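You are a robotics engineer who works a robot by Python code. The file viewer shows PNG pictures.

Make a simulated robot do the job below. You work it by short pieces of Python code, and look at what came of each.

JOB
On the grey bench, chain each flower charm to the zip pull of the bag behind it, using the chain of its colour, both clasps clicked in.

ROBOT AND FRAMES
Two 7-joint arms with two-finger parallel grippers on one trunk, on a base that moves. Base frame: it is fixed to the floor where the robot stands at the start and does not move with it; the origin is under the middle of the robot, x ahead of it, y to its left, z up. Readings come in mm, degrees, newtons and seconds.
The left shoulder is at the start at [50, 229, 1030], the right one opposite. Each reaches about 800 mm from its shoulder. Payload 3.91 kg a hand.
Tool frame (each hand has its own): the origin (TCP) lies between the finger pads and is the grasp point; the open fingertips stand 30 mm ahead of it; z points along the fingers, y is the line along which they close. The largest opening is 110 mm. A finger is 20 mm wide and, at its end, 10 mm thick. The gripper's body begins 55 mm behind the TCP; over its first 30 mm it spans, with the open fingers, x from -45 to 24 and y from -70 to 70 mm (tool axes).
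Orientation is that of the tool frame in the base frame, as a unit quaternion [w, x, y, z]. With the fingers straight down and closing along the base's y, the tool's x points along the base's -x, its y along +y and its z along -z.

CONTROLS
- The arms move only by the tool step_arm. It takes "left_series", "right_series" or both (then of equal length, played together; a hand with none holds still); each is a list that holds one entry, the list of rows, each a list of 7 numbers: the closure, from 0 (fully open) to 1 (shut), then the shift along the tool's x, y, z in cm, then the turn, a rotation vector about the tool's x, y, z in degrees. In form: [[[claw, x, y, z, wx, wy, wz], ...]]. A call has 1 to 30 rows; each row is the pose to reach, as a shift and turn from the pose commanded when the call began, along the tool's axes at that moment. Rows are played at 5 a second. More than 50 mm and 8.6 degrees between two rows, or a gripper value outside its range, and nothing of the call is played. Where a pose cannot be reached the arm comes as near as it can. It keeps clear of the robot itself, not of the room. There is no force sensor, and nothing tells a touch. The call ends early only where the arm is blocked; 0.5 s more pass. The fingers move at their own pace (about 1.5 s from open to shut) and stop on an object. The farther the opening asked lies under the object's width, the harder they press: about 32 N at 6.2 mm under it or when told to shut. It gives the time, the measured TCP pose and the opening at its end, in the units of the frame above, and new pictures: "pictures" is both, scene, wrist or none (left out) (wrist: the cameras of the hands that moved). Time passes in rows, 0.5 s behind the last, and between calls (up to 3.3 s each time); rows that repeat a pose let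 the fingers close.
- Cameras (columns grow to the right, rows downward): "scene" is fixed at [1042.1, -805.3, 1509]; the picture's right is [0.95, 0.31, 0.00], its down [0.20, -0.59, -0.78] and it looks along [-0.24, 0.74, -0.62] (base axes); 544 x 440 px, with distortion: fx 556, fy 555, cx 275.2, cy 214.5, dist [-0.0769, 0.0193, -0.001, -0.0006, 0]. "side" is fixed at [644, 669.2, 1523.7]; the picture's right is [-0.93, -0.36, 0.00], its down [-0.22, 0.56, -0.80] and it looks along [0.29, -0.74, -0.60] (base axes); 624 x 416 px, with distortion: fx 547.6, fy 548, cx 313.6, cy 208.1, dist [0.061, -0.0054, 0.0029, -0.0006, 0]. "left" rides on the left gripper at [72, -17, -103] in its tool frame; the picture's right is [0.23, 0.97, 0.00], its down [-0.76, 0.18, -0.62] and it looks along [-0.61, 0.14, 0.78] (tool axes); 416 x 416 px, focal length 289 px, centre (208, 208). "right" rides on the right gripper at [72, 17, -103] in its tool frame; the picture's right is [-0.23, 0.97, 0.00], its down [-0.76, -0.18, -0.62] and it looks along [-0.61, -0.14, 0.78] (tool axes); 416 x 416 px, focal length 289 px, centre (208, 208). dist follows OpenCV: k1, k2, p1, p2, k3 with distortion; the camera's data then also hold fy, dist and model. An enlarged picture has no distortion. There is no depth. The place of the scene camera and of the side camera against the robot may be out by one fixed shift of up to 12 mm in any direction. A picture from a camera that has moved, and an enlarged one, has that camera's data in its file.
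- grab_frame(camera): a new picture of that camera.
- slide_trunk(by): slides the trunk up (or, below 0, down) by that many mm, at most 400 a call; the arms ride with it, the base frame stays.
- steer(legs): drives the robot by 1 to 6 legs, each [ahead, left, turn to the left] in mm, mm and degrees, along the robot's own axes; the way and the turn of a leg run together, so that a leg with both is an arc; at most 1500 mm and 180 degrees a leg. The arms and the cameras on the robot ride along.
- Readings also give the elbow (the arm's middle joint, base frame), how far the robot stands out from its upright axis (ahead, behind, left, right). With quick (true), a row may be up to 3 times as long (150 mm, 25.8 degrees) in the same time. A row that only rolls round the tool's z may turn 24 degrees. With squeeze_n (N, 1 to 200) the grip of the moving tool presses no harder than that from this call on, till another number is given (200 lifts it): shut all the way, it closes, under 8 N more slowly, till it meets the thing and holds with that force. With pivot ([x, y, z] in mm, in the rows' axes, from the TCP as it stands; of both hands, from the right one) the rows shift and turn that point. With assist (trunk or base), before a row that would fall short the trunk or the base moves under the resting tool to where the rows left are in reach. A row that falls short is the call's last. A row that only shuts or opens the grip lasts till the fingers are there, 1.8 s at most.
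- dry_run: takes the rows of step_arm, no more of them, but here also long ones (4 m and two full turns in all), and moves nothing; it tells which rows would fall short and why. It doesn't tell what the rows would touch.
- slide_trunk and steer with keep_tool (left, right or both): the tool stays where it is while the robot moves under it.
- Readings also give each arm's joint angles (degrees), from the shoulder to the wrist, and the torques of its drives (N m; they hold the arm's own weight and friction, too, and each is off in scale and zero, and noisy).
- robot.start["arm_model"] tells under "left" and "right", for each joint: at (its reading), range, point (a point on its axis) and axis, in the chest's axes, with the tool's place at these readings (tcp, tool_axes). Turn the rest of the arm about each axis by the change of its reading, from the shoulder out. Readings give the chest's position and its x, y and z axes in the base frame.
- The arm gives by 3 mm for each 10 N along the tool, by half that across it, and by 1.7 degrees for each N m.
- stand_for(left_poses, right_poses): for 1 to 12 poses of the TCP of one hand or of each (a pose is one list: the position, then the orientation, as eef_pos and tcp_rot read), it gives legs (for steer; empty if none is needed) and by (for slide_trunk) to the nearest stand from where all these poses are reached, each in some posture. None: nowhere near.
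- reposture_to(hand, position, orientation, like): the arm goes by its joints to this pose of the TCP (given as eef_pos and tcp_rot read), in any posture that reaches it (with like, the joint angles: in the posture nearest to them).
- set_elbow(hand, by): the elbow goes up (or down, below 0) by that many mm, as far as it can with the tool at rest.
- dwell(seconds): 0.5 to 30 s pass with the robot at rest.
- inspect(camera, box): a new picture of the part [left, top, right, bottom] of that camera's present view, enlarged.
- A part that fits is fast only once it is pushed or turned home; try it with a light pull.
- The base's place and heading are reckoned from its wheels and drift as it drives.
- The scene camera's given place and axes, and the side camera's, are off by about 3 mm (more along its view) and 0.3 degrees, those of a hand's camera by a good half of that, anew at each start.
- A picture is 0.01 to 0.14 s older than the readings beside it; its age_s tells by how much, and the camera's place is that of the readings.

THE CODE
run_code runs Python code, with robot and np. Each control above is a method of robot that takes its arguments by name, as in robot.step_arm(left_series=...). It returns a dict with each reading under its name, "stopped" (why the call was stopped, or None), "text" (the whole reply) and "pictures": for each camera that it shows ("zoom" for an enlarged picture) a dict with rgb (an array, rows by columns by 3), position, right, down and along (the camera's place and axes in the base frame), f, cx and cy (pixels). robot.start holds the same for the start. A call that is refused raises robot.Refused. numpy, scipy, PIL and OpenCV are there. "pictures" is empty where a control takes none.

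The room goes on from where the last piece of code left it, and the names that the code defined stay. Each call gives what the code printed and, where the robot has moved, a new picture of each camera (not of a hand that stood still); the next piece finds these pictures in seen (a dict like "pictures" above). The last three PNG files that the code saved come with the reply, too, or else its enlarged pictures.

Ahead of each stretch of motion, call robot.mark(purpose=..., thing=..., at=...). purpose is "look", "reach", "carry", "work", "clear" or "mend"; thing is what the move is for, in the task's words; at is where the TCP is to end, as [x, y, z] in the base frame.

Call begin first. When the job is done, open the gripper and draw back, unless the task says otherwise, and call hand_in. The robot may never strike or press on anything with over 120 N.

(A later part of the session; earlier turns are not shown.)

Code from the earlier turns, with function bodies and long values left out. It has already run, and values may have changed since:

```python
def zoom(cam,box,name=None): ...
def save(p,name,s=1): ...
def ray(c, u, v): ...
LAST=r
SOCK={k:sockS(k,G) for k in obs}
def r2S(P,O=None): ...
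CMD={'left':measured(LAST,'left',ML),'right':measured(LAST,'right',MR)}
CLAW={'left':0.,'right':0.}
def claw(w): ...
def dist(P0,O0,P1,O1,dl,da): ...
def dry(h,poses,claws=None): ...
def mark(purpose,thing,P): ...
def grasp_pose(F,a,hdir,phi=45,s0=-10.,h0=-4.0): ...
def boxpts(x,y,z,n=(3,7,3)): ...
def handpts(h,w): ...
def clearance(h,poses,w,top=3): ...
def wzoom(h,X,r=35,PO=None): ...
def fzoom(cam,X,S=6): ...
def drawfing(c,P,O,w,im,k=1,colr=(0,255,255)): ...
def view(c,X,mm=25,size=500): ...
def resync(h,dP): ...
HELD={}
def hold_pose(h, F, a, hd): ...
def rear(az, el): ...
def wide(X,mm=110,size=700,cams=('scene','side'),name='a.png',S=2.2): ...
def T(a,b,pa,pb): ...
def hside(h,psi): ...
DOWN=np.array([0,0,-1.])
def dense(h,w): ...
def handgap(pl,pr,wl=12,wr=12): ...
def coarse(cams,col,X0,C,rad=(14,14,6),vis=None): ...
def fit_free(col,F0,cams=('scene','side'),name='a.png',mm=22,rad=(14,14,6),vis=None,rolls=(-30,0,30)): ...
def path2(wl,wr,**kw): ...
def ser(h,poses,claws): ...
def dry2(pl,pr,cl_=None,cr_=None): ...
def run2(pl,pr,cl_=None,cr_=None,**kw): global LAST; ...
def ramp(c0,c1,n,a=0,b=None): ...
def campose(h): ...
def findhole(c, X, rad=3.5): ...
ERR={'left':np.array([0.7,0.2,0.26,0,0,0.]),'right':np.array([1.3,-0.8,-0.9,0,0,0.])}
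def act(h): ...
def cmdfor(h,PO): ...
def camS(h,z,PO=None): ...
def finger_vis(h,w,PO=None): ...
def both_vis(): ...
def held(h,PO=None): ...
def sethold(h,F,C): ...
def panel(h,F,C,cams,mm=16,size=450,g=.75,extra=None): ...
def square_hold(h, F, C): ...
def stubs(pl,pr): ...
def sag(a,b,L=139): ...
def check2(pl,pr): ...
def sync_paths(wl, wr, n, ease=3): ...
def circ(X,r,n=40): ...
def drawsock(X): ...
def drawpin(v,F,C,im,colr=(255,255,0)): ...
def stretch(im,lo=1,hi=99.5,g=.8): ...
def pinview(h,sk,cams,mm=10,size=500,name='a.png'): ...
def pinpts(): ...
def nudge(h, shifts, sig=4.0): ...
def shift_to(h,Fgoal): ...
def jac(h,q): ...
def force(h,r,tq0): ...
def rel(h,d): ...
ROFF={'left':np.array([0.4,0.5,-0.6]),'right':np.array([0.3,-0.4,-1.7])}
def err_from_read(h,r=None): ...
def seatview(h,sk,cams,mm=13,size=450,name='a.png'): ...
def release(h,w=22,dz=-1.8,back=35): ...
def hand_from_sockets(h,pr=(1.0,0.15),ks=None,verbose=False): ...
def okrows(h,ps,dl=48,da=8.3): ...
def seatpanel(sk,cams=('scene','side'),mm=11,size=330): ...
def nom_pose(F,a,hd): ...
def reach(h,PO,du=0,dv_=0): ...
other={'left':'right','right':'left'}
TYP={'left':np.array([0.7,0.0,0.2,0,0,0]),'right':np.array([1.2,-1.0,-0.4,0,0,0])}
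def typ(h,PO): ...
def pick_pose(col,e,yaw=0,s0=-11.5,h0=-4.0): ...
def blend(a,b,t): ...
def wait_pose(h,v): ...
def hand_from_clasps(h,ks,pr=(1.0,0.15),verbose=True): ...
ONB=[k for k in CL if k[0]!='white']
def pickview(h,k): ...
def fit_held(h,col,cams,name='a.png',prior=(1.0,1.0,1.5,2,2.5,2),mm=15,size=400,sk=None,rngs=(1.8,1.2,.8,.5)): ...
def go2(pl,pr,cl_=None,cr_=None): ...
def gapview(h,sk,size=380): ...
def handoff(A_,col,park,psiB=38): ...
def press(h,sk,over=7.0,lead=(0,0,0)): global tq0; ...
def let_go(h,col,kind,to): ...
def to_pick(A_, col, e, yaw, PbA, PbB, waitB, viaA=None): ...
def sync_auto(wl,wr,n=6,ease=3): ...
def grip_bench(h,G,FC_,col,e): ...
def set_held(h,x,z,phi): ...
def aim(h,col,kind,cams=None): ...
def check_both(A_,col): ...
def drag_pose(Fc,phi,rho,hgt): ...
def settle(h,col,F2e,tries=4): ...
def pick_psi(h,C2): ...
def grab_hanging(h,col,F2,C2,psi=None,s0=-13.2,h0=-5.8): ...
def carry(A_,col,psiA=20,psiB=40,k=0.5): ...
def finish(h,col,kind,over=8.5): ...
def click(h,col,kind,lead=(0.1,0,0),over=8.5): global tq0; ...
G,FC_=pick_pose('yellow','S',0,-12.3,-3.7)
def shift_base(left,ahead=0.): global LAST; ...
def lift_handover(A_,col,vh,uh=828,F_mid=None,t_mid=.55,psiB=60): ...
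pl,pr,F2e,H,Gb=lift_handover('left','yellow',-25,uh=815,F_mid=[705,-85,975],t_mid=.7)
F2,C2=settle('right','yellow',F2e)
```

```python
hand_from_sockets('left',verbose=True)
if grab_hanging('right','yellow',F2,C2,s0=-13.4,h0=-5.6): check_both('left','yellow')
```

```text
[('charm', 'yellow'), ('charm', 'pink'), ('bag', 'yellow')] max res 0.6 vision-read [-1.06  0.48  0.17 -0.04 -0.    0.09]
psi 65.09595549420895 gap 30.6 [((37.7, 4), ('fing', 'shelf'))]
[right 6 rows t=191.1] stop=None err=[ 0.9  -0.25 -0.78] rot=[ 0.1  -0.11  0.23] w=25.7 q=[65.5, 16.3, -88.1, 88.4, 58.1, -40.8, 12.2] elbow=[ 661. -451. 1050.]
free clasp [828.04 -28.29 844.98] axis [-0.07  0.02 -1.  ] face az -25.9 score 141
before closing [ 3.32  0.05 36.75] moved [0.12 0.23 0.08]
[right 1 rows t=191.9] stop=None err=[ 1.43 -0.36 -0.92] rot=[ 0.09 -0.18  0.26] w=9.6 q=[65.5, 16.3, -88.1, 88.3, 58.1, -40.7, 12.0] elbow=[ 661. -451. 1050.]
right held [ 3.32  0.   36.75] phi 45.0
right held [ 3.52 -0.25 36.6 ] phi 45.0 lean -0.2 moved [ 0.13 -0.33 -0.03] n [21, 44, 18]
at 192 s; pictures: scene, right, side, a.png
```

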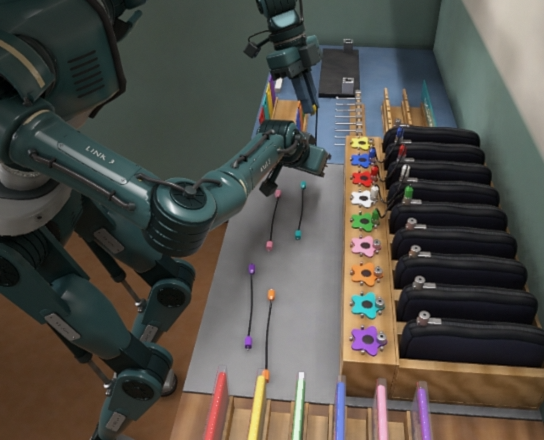

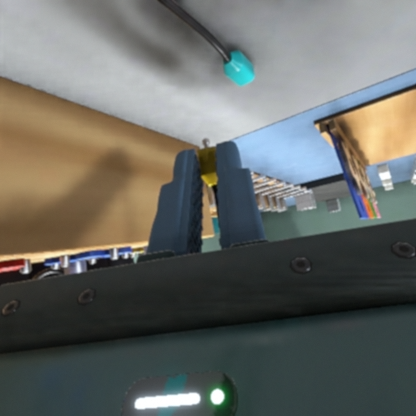

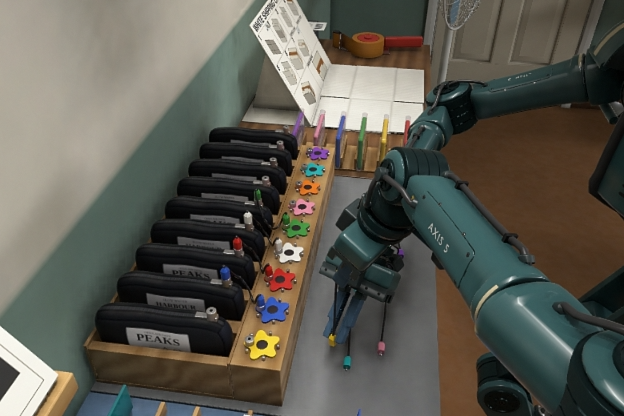

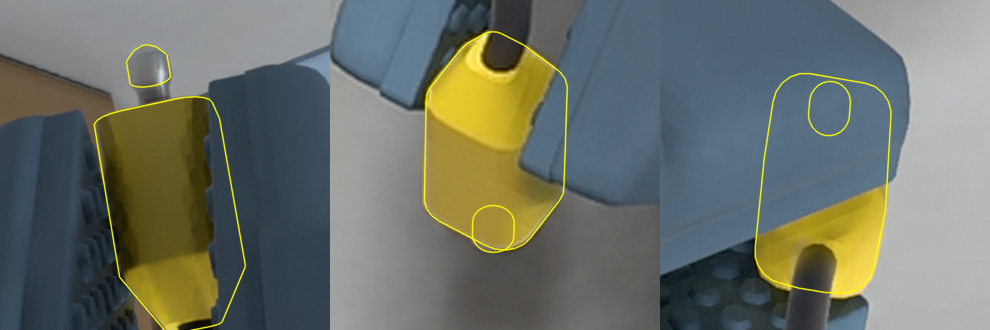

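```python
carry('left','yellow')
```

```text
left held [ 1.37  0.   35.25] phi 45.2
right held [ 3.52  0.   36.6 ] phi 45.0
rows 14 gap 35.9 span [135 128 117 105  98  99 102 106 109 113 116 115 114 113] [((11.8, 13), ('fing', 'pulls'))] [((32.1, 13), ('fing', 'bags'))]
[left 14 rows t=195.1] stop=None err=[ 0.53 -1.35 -2.04] rot=[ 0.27  0.12 -0.03] w=9.5 q=[88.3, 43.1, -95.9, 87.9, 63.7, -43.5, 36.5] elbow=[ 617.  277. 1159.]
[right 14 rows t=195.1] stop=None err=[-0.15 -0.35 -0.18] rot=[-0.23 -0.28  0.23] w=9.5 q=[74.0, 14.1, -79.9, 83.2, 50.1, -54.9, 34.1] elbow=[ 682. -435. 1089.]
[('bag', 'yellow')] max res 0.0 vision-read [ 0.22  0.01  0.59 -0.   -0.01  0.  ]
left held [ 1.37  0.   35.25] phi 45.2
left held [ 1.93 -0.25 33.9 ] phi 45.1 lean 0.0 moved [-1.36  0.23  0.56] n [23, 12]
left head px [189. 271.] hole px [211. 129.]
scene head px [605. 130.] hole px [595. 269.]
right head px [1019.  273.] hole px [981. 127.]
pin head - socket [-0.53  0.18  7.66]
at 195 s; pictures: scene, right, left, side, a.png
```

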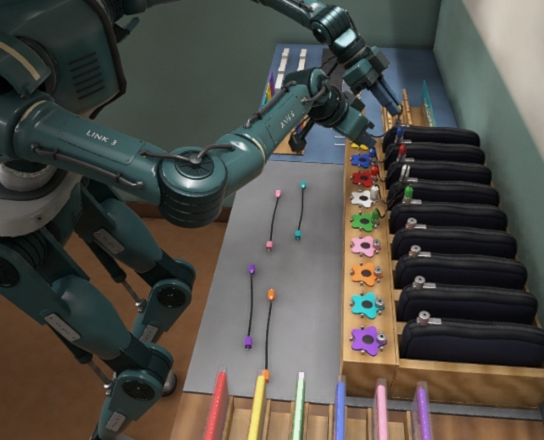

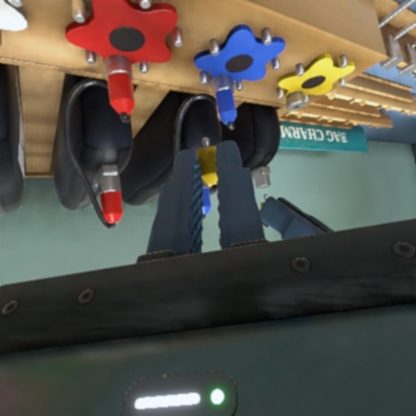

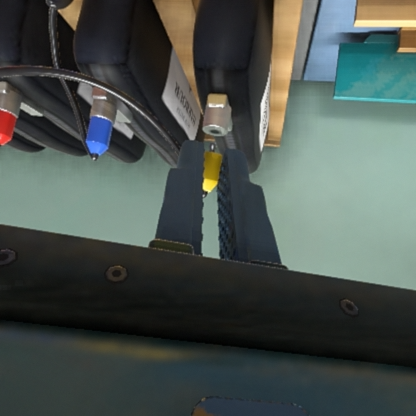

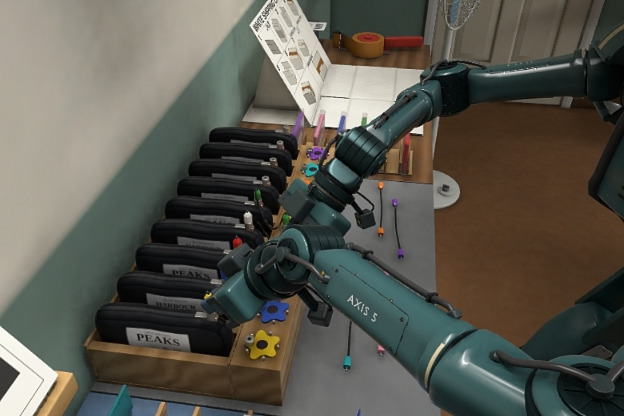

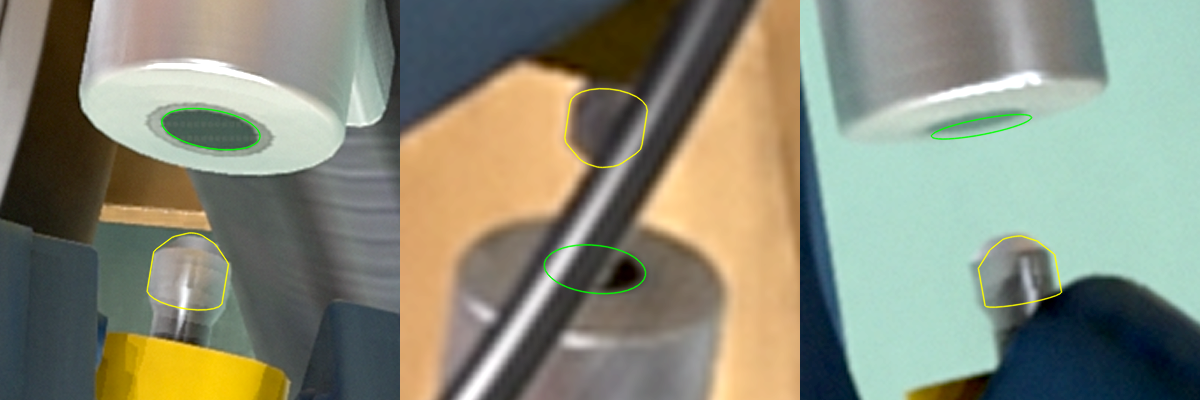

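```python
click('left','yellow','bag',lead=(0.1,0.1,0))
```

```text
[left 5 rows t=196.3] stop=None err=[ 1.33 -2.01  2.12] rot=[ 0.08 -0.31 -0.11] w=9.5 q=[87.2, 42.8, -95.9, 87.4, 62.4, -42.4, 37.1] elbow=[ 619.  270. 1156.]
entry: give [ 0.76 -1.36  3.58] face [ 1.04 -1.36  5.96]
[left 5 rows t=197.4] stop=None err=[ 1.28 -2.29  7.25] rot=[ 0.01 -0.67 -0.22] w=9.5 q=[86.3, 42.7, -95.8, 87.2, 61.3, -41.6, 37.5] elbow=[ 620.  271. 1153.]
pressed: give [ 0.31 -1.43  8.53] face [ 0.73 -1.51  0.36] force [ 6.44 -1.91  7.21]
[left 4 rows t=198.6] stop=None err=[ 1.42 -1.86 -0.56] rot=[ 0.27  0.13 -0.09] w=9.5 q=[87.6, 42.6, -97.1, 87.2, 62.7, -41.9, 37.4] elbow=[ 618.  271. 1159.]
pulled: face [ 0.69 -0.79  3.04]
at 199 s; pictures: scene, left, side, a.png
```

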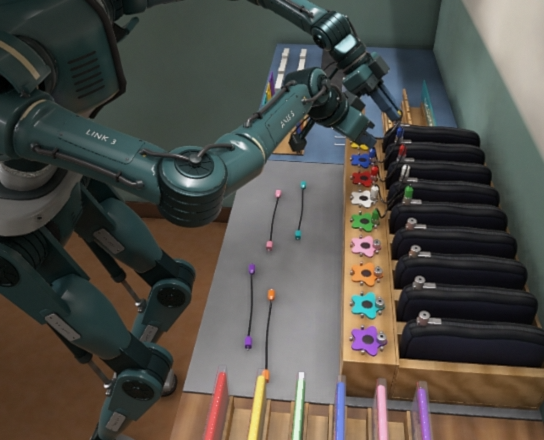

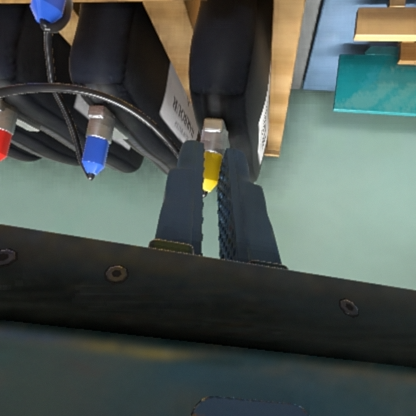

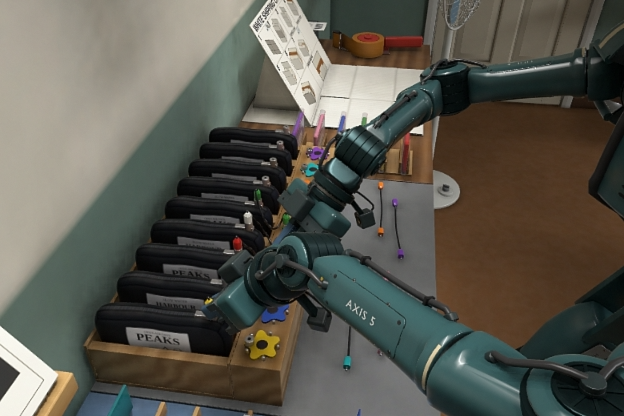

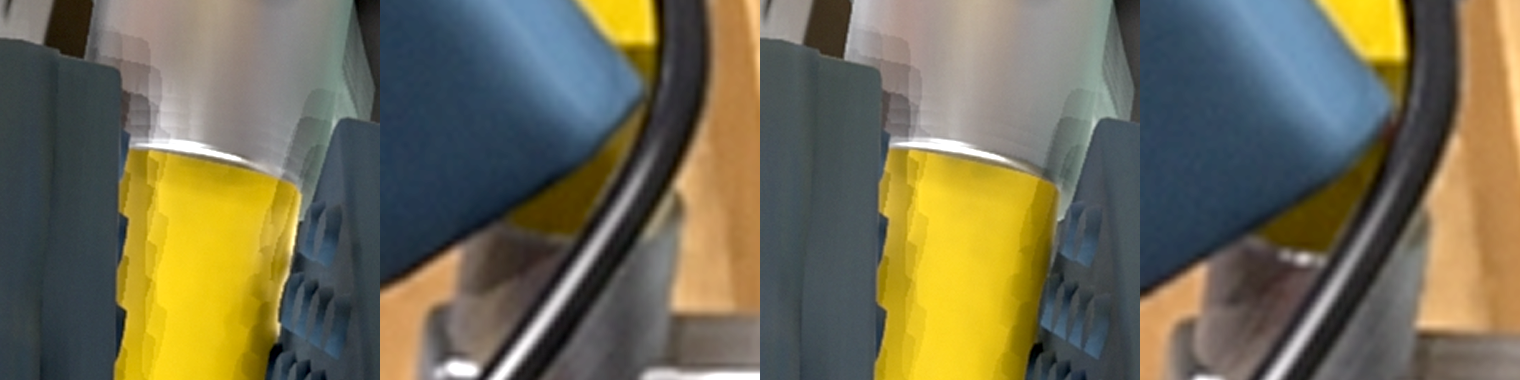

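```python
handoff('left','yellow',nom_pose([835,115,1005],DOWN,hside('left',38)))
aim('right','yellow','charm')
```

```text
[left 2 rows t=199.2] stop=None err=[ 1.44 -2.08 -1.03] rot=[ 0.25  0.13 -0.09] w=20.5 q=[87.3, 42.5, -97.1, 87.1, 62.4, -41.7, 37.6] elbow=[ 620.  270. 1161.]
rows 12 gap 40.9 [((32.5, 0), ('fing', 'pulls'))] [((14.4, 7), ('fing', 'bags'))]
[left 12 rows t=202.0] stop=None err=[ 2.18 -1.23 -0.12] rot=[0.18 0.06 0.27] w=20.5 q=[90.8, 78.2, -92.3, 115.6, 90.3, -43.8, -1.3] elbow=[ 460.  376. 1171.]
[right 12 rows t=202.0] stop=None err=[-0.35  0.88  0.19] rot=[ 0.18 -0.02  0.04] w=9.5 q=[72.0, -4.6, -80.7, 62.2, 44.6, -51.8, 36.2] elbow=[ 675. -336. 1081.]
[('charm', 'yellow')] max res 0.0 vision-read [-0.08  0.44  0.36  0.01 -0.    0.  ]
right held [ 3.52  0.   36.6 ] phi 45.0
right held [ 4.01  0.02 35.86] phi 45.0 lean 0.0 moved [-0.69 -0.51  0.17] n [24, 28]
right head px [225. 274.] hole px [176. 127.]
side head px [607. 151.] hole px [593. 249.]
pin head - socket [-1.46  0.47  8.35]
at 202 s; pictures: scene, right, left, side, a.png
```

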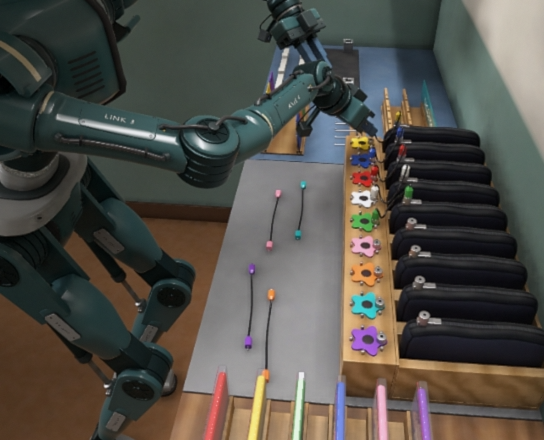

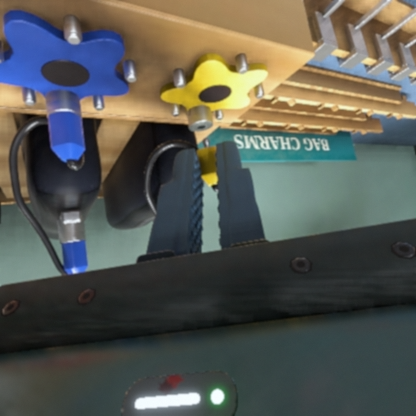

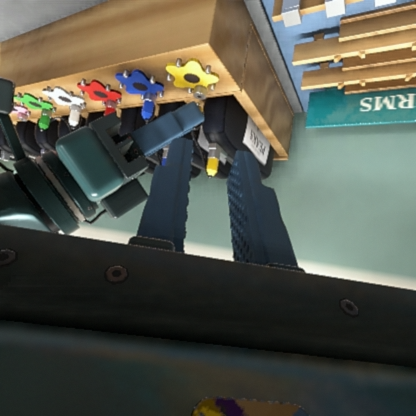

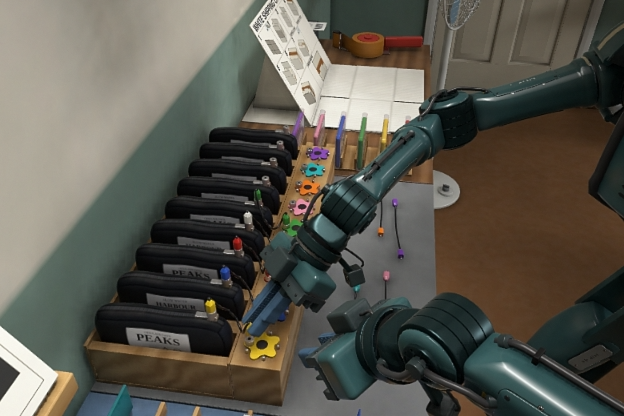

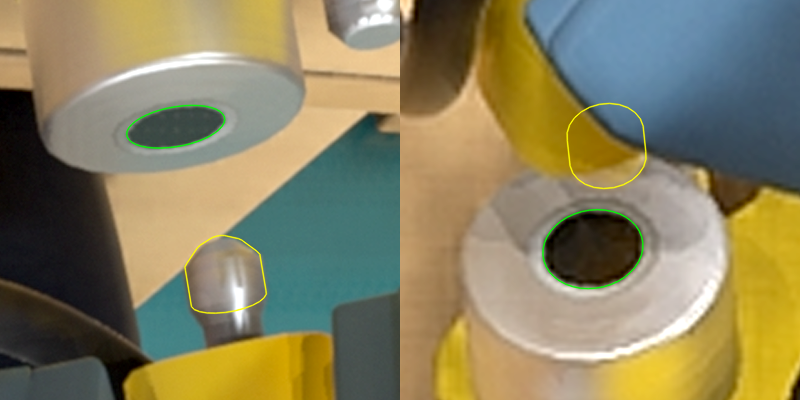

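```python
click('right','yellow','charm',lead=(-0.2,-0.05,0))
```

```text
[right 5 rows t=203.4] stop=None err=[0.36 0.66 2.92] rot=[ 0.05 -0.38  0.18] w=9.5 q=[72.2, -4.8, -82.6, 61.1, 44.9, -50.0, 36.8] elbow=[ 676. -336. 1080.]
entry: give [0.67 0.09 2.49] face [0.61 0.   4.77]
[right 5 rows t=204.4] stop=None err=[-0.49  0.71  8.04] rot=[ 0.49 -0.84  0.29] w=9.5 q=[71.4, -4.7, -82.8, 60.9, 43.9, -48.8, 37.0] elbow=[ 673. -335. 1074.]
pressed: give [-0.07 -0.02  7.7 ] face [ 0.08  0.13 -0.48] force [ 2.03  2.09 14.  ]
[right 4 rows t=205.4] stop=None err=[ 1.64 -1.42 -1.14] rot=[-0.24 -0.2   0.11] w=9.5 q=[71.9, -4.7, -82.5, 60.8, 44.9, -50.0, 36.3] elbow=[ 674. -335. 1078.]
pulled: face [ 1.9  -2.27  0.73]
at 205 s; pictures: scene, right, side, a.png
```

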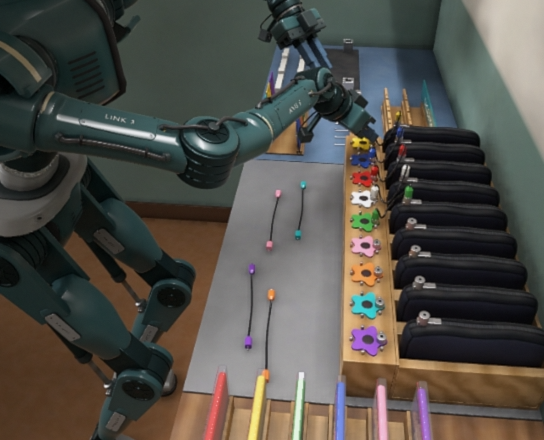

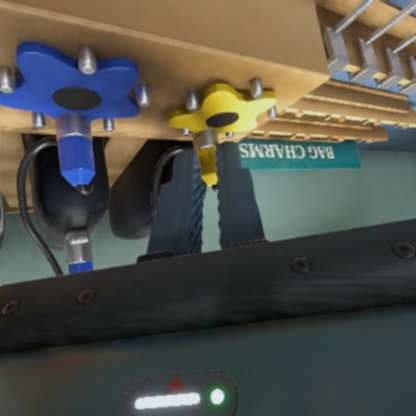

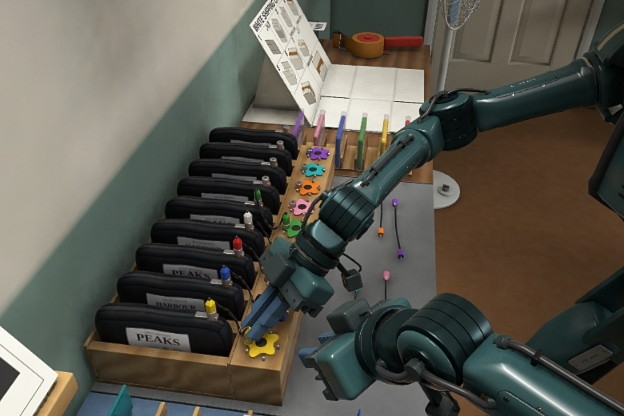

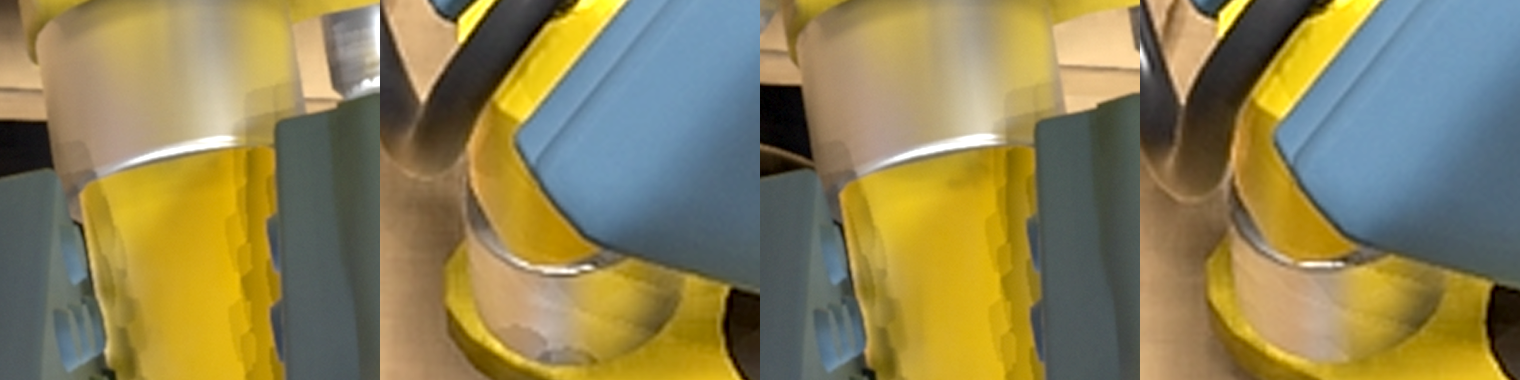

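```python
SH=np.array([0,-170.,0])
G,FC_=pick_pose('pink','S',0,-12.3,-3.7); upL=(G[0]+[0,0,90]-SH,G[1])
wR=nom_pose(np.array([830,-440,935])-SH,DOWN,hside('right',55))
Pb=let_go('right','yellow','charm',wR[0])
mb=blend(Pb,wR,.5); mb=(mb[0]+[-10,0,25],mb[1]); m=blend(CMD['left'],upL,.5); m=(m[0]+[0,30,35],m[1])
pl,pr=sync_auto([blend(CMD['left'],m,.03),blend(CMD['left'],m,.6),blend(m,upL,.6),upL],[Pb,mb,blend(mb,wR,.95),wR],12)
g=min(handgap(a,b,22,25) for a,b in zip(pl,pr)); cl_=clearance('left',pl,22,2); print(len(pl),g,cl_,clearance('right',pr[3:],25,2),clearance('right',[(wR[0]+SH,wR[1])],30,2)); assert g>35 and cl_[0][0][0]>20
mark('reach','pink chain',G[0]); go2(pl,pr,claw(22),ramp(CLAW['right'],claw(30),len(pr),5))
shift_base(-170)
for h in CMD: hand_from_clasps(h,ONB,pr=(3,.4))
pickview('left',('pink','S'))
```

```text
[right 2 rows t=206.0] stop=None err=[ 1.05 -1.63  0.41] rot=[-0.25 -0.21  0.06] w=20.5 q=[71.9, -4.6, -82.5, 61.1, 44.7, -50.2, 36.6] elbow=[ 676. -338. 1080.]
22 71.2 [((41.7, 10), ('fing', 'rack')), ((43.9, 17), ('bulge', 'rack'))] [((48.1, 0), ('fing', 'charms')), ((58.1, 0), ('fing', 'shelf'))] [((46.5, 0), ('cam', 'holder')), ((64.4, 0), ('fing', 'shelf'))]
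[left 22 rows t=210.7] stop=None err=[ 0.53 -1.81 -1.83] rot=[ 0.33 -0.02  0.02] w=21.5 q=[81.7, 54.4, -101.2, 107.8, 116.8, -41.8, 124.1] elbow=[ 569.  315. 1139.]
[right 22 rows t=210.7] stop=None err=[ 1.88 -0.78  0.33] rot=[ 0.1  -0.23 -0.21] w=29.6 q=[69.2, 58.8, -79.6, 114.4, 76.3, -42.3, 1.0] elbow=[ 555. -637. 1111.]
None [395.3, -254.3, 12.8] 212.9
left moved [   2.57 -173.01    0.36] [ 0.08 -0.11 -0.12]
right moved [   2.01 -173.09    0.29] [0.   0.   0.02]
[('pink', 'S'), ('orange', 'N'), ('teal', 'S'), ('purple', 'N')] vision-read [-0.89  1.67 -0.25  0.07 -0.09  0.16] ERR [ 0.35  0.48 -2.13  0.36 -0.09  0.17]
[('teal', 'N'), ('teal', 'S')] vision-read [-0.78 -0.71  1.89 -0.05  0.03  0.14] ERR [ 0.87 -1.97  0.83  0.04 -0.21 -0.06]
at 213 s; pictures: scene, right, left, side, a.png
```

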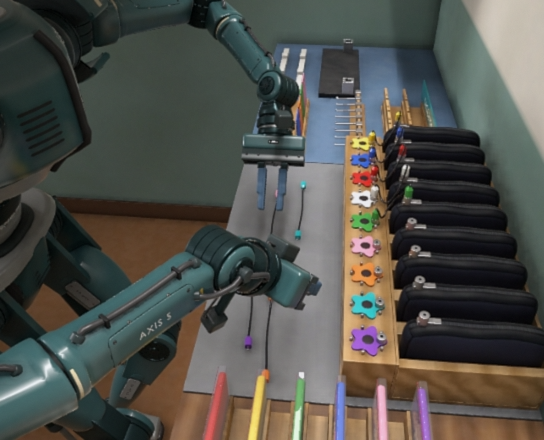

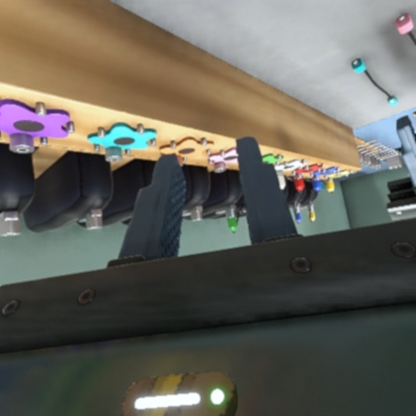

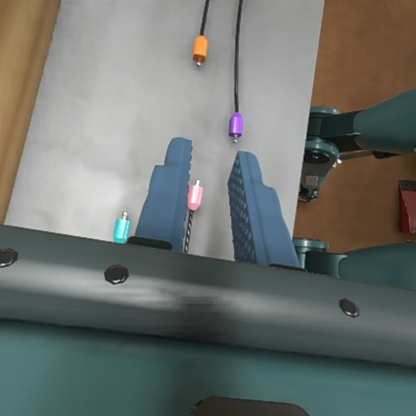

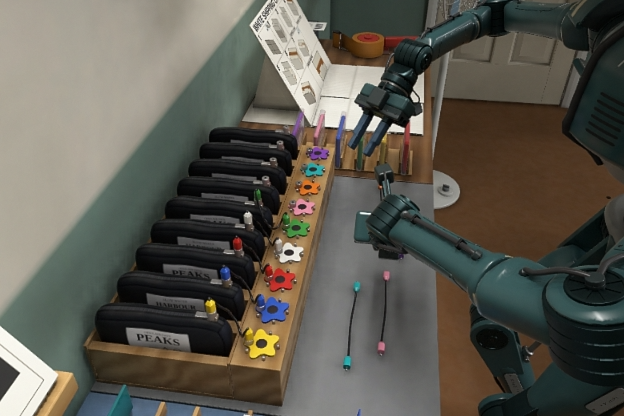

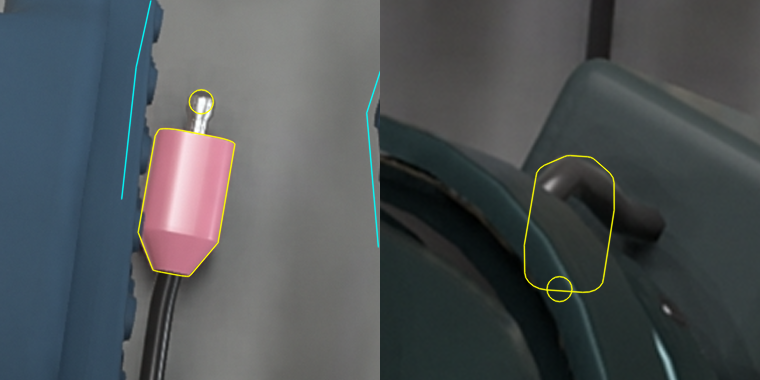

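```python
z=camS('left',zoom('left',[290,130,416,300])); save(z,'b.png')
o,d=ray(camS('left',robot.start['pictures']['left']),410,205); print([ (o+d*(zz-o[2])/d[2]).round() for zz in(0,100,300,500)], r2S(np.array(LAST['chest position'])))
ROFF['left']+=[-0.8,1.2,0]; ROFF['right']+=[-0.6,0.6,0.8]
ERR['left'][:3]+=[0,0,0.8]
grip_bench('left',G,FC_,'pink','S')
```

```text
[array([-198., -485.,    0.]), array([-105., -457.,  100.]), array([  82., -401.,  300.]), array([ 268., -344.,  500.])] [ 334.67 -327.78 1171.5 ]
[left 12 rows t=215.4] stop=None err=[-0.32 -2.34 -1.3 ] rot=[ 0.27 -0.02 -0.17] w=21.9 q=[69.6, 50.6, -101.3, 99.6, 115.9, -36.1, 114.2] elbow=[ 579.  132. 1093.]
before closing [ 1.85  0.18 35.43] corner above bench 0.8
[left 1 rows t=216.2] stop=None err=[-0.31 -1.96 -1.05] rot=[ 0.26 -0.02 -0.16] w=9.3 q=[69.6, 50.7, -101.2, 99.6, 116.0, -36.2, 114.1] elbow=[ 576.  130. 1096.]
left held [ 1.93  0.   35.47] phi 45.2
left held [ 2.05  0.05 35.47] phi 45.2 lean 0.0 moved [-0.05 -0.09  0.09] n [20, 0]
at 216 s; pictures: scene, left, side, b.png, a.png
```

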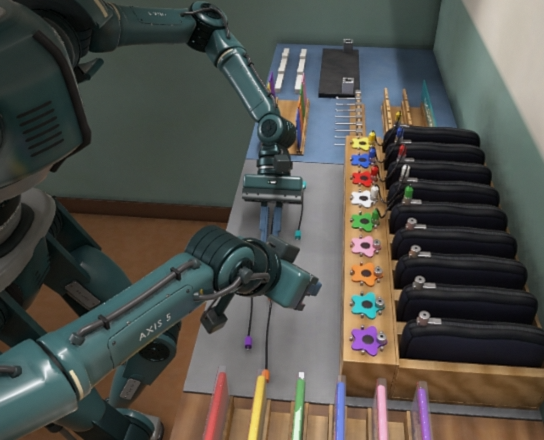

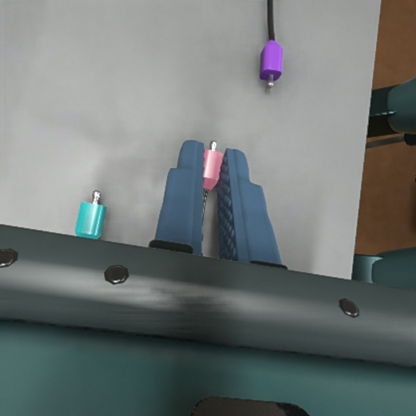

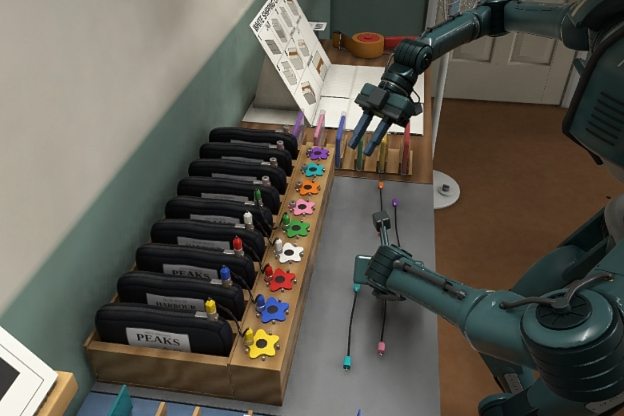

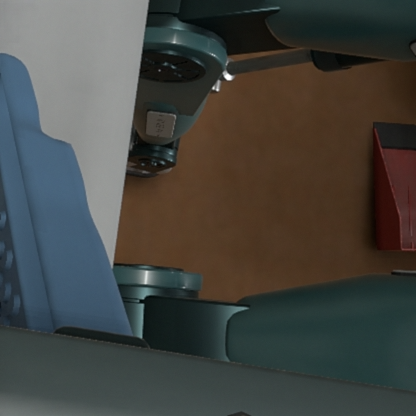

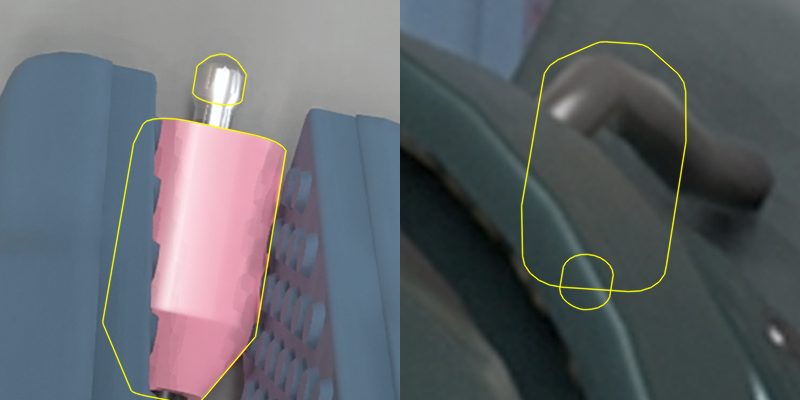

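```python
TYP['left']=np.array([0.5,-0.2,-1.2,0,0,0]); TYP['right']=np.array([0.3,-0.2,0.0,0,0,0])
pl,pr,F2e,H,Gb=lift_handover('left','pink',-275,uh=826,F_mid=[760,-205,972],t_mid=.68)
print([held('left',p)[0].round().astype(int).tolist() for p in pl[::2]])
mark('carry','pink chain',H[0]); go2(pl,pr);
```

```text
left held [ 2.05  0.   35.47] phi 45.2
21 gap 64.7 [((40.9, 0), ('fing', 'bench')), ((79.1, 0), ('body', 'shelf'))] [((31.0, 11), ('cam', 'holder')), ((43.1, 20), ('fing', 'bench'))]
[[753, -235, 814], [751, -228, 848], [750, -223, 887], [750, -217, 916], [751, -213, 939], [754, -209, 956], [758, -206, 969], [768, -210, 977], [794, -239, 983], [818, -266, 986], [826, -275, 986]]
[left 21 rows t=221.6] stop=None err=[ 0.11 -0.7  -1.96] rot=[ 0.2  -0.17  0.19] w=9.3 q=[101.7, 31.5, -99.9, 107.5, 80.9, -67.6, 48.8] elbow=[ 649.   48. 1225.]
[right 21 rows t=221.6] stop=None err=[0.8  0.45 1.36] rot=[ 0.19 -0.47 -0.01] w=29.6 q=[60.6, 35.2, -84.3, 104.3, 53.1, -40.4, 14.9] elbow=[ 619. -715. 1042.]
at 222 s; pictures: scene, right, left, side
```

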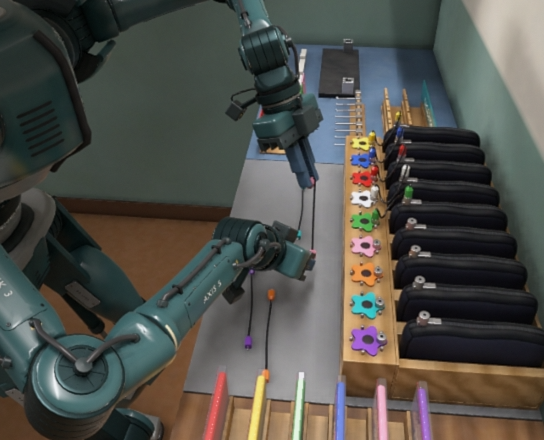

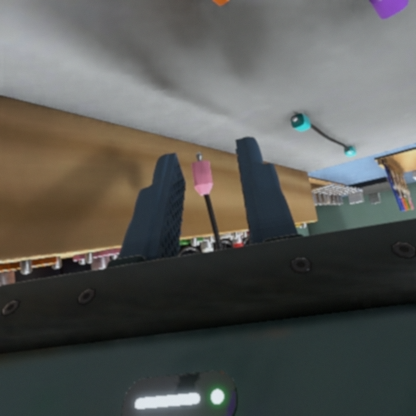

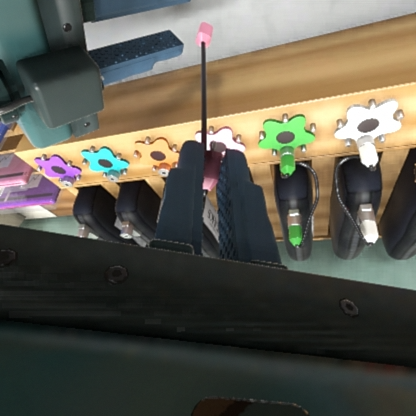

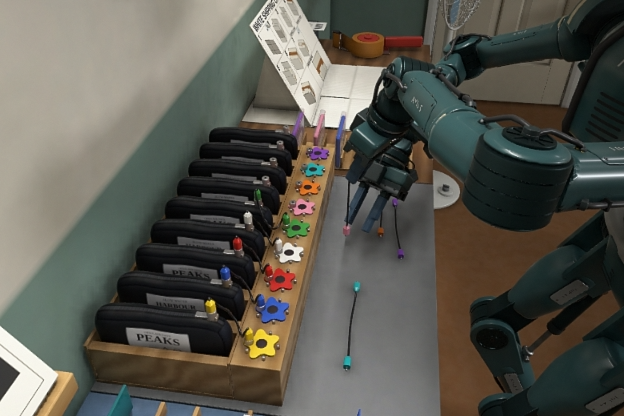

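```python
F2,C2=settle('right','pink',F2e); print(F2-F2e,pick_psi('right',C2))
```

```text
free clasp [ 834.43 -280.29  844.55] axis [-0.06  0.   -1.  ] face az 31.8 score 146
free clasp [ 834.48 -279.5   844.5 ] axis [-0.05  0.02 -1.  ] face az 19.8 score 138
free clasp [ 834.47 -279.46  844.49] axis [-0.05  0.02 -1.  ] face az 18.8 score 145
[-0.47  0.36 -0.91] 26.0
at 229 s; pictures: scene, side, a.png
```

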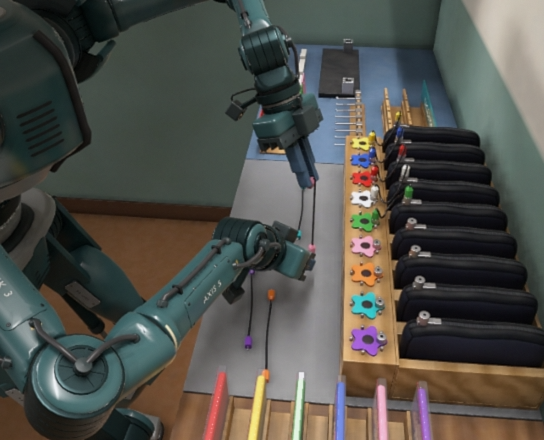

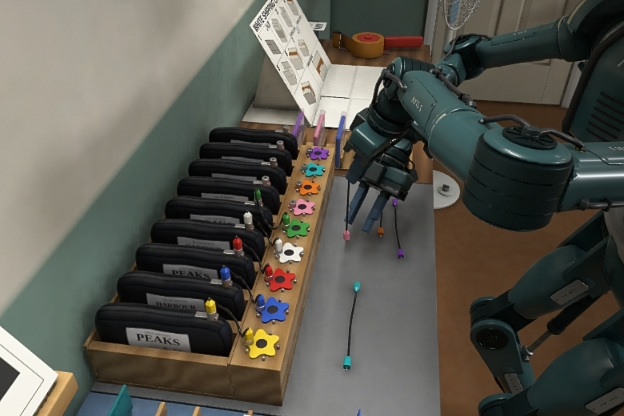

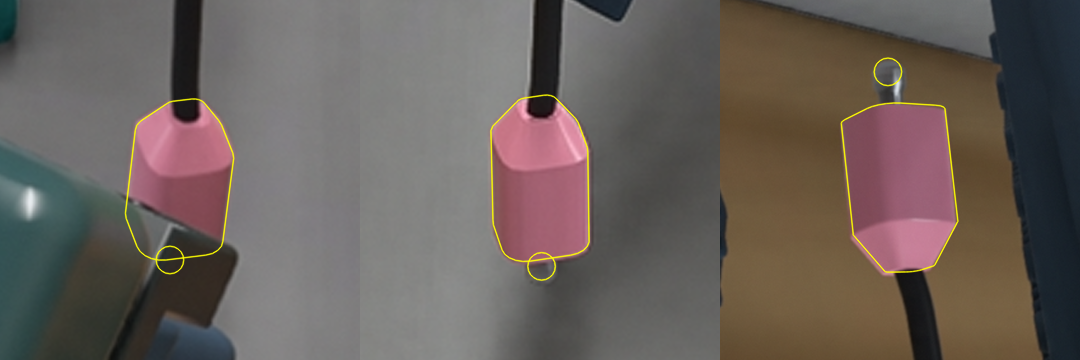

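```python
hand_from_sockets('left',verbose=True)
if grab_hanging('right','pink',F2,C2,s0=-13.4,h0=-5.6): check_both('left','pink')
```

```text
[('charm', 'teal'), ('charm', 'purple'), ('bag', 'teal')] max res 0.3 vision-read [ 0.45  0.9   0.32 -0.01 -0.03  0.11]
psi 26.0 gap 21.6 [((39.8, 6), ('fing', 'shelf'))]
[right 8 rows t=230.2] stop=None err=[ 2.49 -0.42  1.89] rot=[ 0.32 -0.36 -0.41] w=25.5 q=[52.2, 18.8, -77.5, 103.0, 19.6, -70.7, 57.4] elbow=[ 624. -635.  990.]
free clasp [ 834.66 -279.52  844.7 ] axis [-0.05  0.05 -1.  ] face az 16.9 score 92
before closing [ 4.46  0.02 35.31] moved [ 0.2  -0.06  0.21]
[right 1 rows t=231.1] stop=None err=[ 2.23 -0.34  1.82] rot=[ 0.34 -0.33 -0.34] w=9.6 q=[52.2, 18.8, -77.5, 103.0, 19.7, -70.6, 57.3] elbow=[ 624. -635.  990.]
right held [ 4.46  0.   35.31] phi 44.5
right held [ 4.25  0.52 35.68] phi 43.9 lean -0.1 moved [ 0.14  0.64 -0.12] n [21, 42, 8]
at 231 s; pictures: scene, right, side, a.png
```

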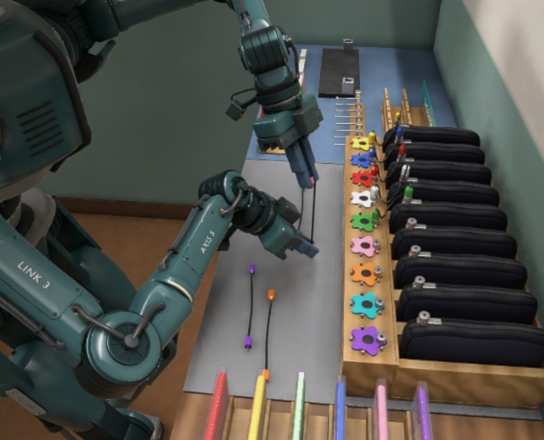

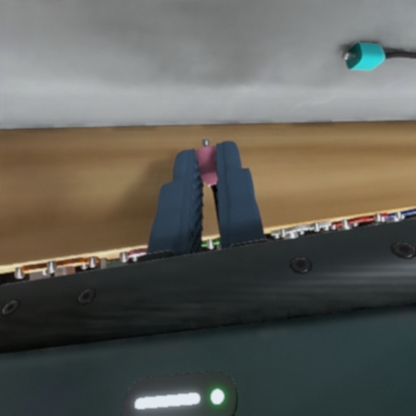

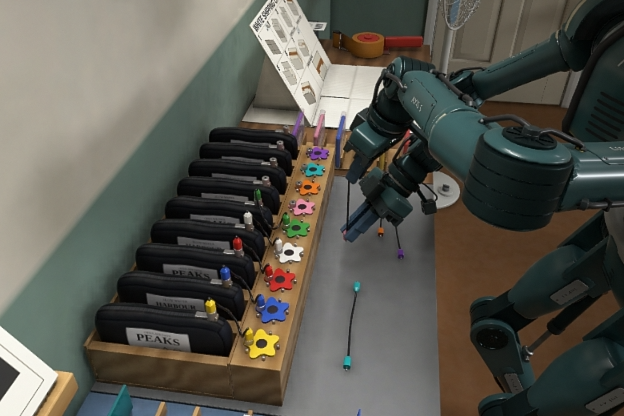

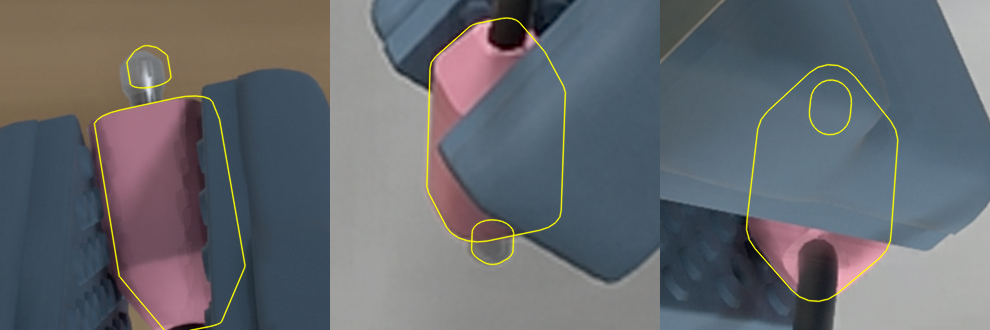

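```python
set_held('right',4.5,35.4,44.4); set_held('left',2.0,35.4,45)
carry('left','pink',psiA=22,psiB=42)
```

```text
left held [ 2.   0.  35.4] phi 45.0
right held [ 4.5  0.  35.4] phi 44.4
rows 14 gap 22.1 span [139 133 124 112 103 100 102 106 109 113 116 115 114 113] [((13.1, 13), ('fing', 'pulls'))] [((30.3, 13), ('fing', 'bags'))]
[left 14 rows t=234.4] stop=None err=[-1.1  -1.46 -2.31] rot=[0.3  0.12 0.06] w=9.3 q=[91.5, 21.1, -100.9, 81.0, 57.7, -47.6, 53.7] elbow=[ 677.   -5. 1176.]
[right 14 rows t=234.4] stop=None err=[ 0.87 -1.23  1.4 ] rot=[ 0.3  -0.28 -0.44] w=9.5 q=[65.7, 37.5, -68.3, 95.3, 61.2, -53.9, 14.5] elbow=[ 622. -728. 1074.]
[('bag', 'pink'), ('bag', 'orange'), ('bag', 'teal')] max res 0.1 vision-read [ 0.8   1.05  0.05 -0.05 -0.01  0.06]
left held [ 2.   0.  35.4] phi 45.0
left held [ 2.25 -0.06 35.03] phi 45.0 lean 0.0 moved [-0.43  0.11  0.08] n [23, 15]
left head px [204. 259.] hole px [196. 142.]
scene head px [598. 138.] hole px [602. 262.]
right head px [1032.  260.] hole px [968. 140.]
pin head - socket [-1.06  1.72  6.5 ]
at 234 s; pictures: scene, right, left, side, a.png
```

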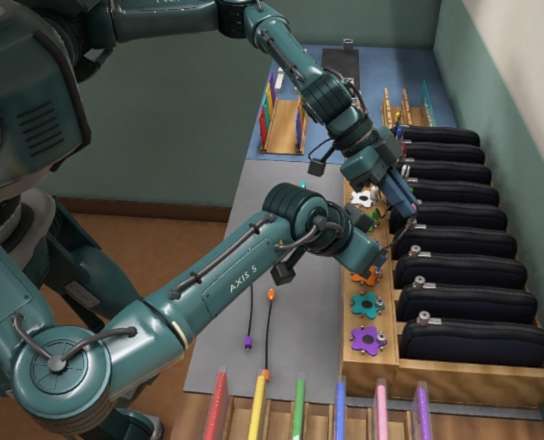

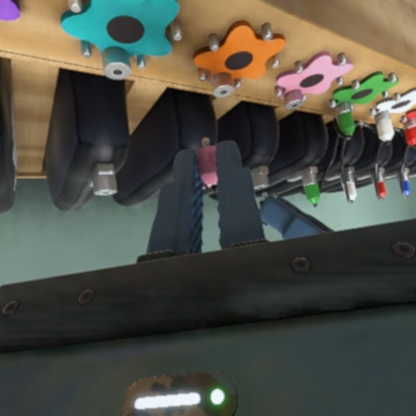

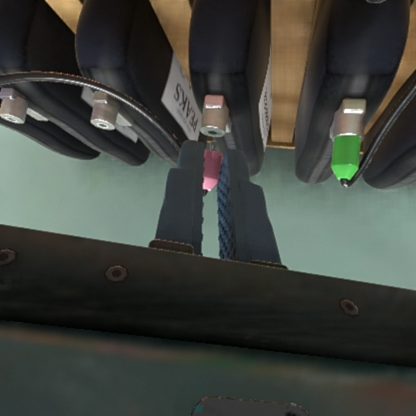

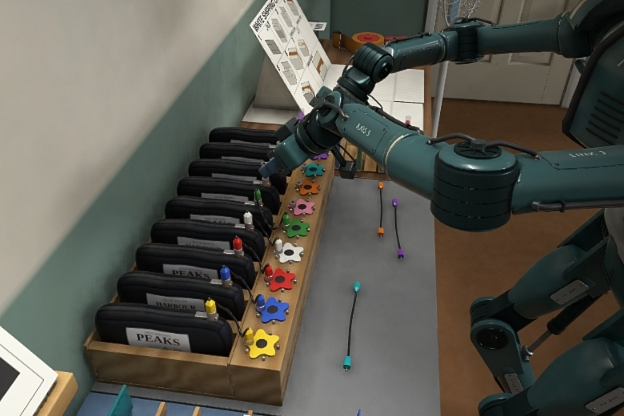

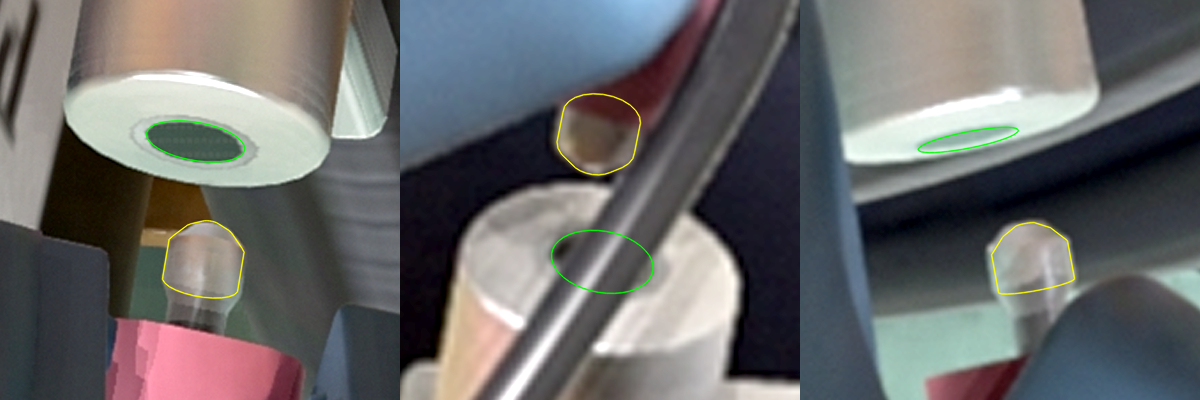

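```python
def autolead(h,col,kind,k=0.3):
    d=(held(h)[0]-SOCK[kind,col])*k; d[2]=0; return np.clip(d,-.6,.6)
click('left','pink','bag',lead=autolead('left','pink','bag'))
```

```text
[left 5 rows t=235.7] stop=None err=[-0.67 -2.66 -0.07] rot=[ 0.18 -0.01 -0.01] w=9.3 q=[90.6, 20.6, -101.0, 80.4, 56.6, -47.0, 54.2] elbow=[ 678.   -7. 1174.]
entry: give [ 0.27 -1.12  3.05] face [ 0.03 -0.69  5.34]
[left 5 rows t=236.8] stop=None err=[-0.   -2.89  4.63] rot=[-0.13 -0.54 -0.05] w=9.3 q=[89.6, 20.7, -101.0, 80.4, 54.9, -46.2, 55.1] elbow=[ 681.   -5. 1168.]
pressed: give [ 0.54 -1.42  7.47] face [ 0.52 -1.13 -0.71] force [-0.36 -0.84 11.02]
[left 4 rows t=237.8] stop=None err=[ 0.21 -2.65 -3.21] rot=[0.27 0.18 0.14] w=9.3 q=[91.0, 20.4, -102.1, 80.1, 57.1, -46.4, 54.6] elbow=[ 678.  -10. 1174.]
pulled: face [ 0.39 -0.45  1.13]
at 238 s; pictures: scene, left, side, a.png
```

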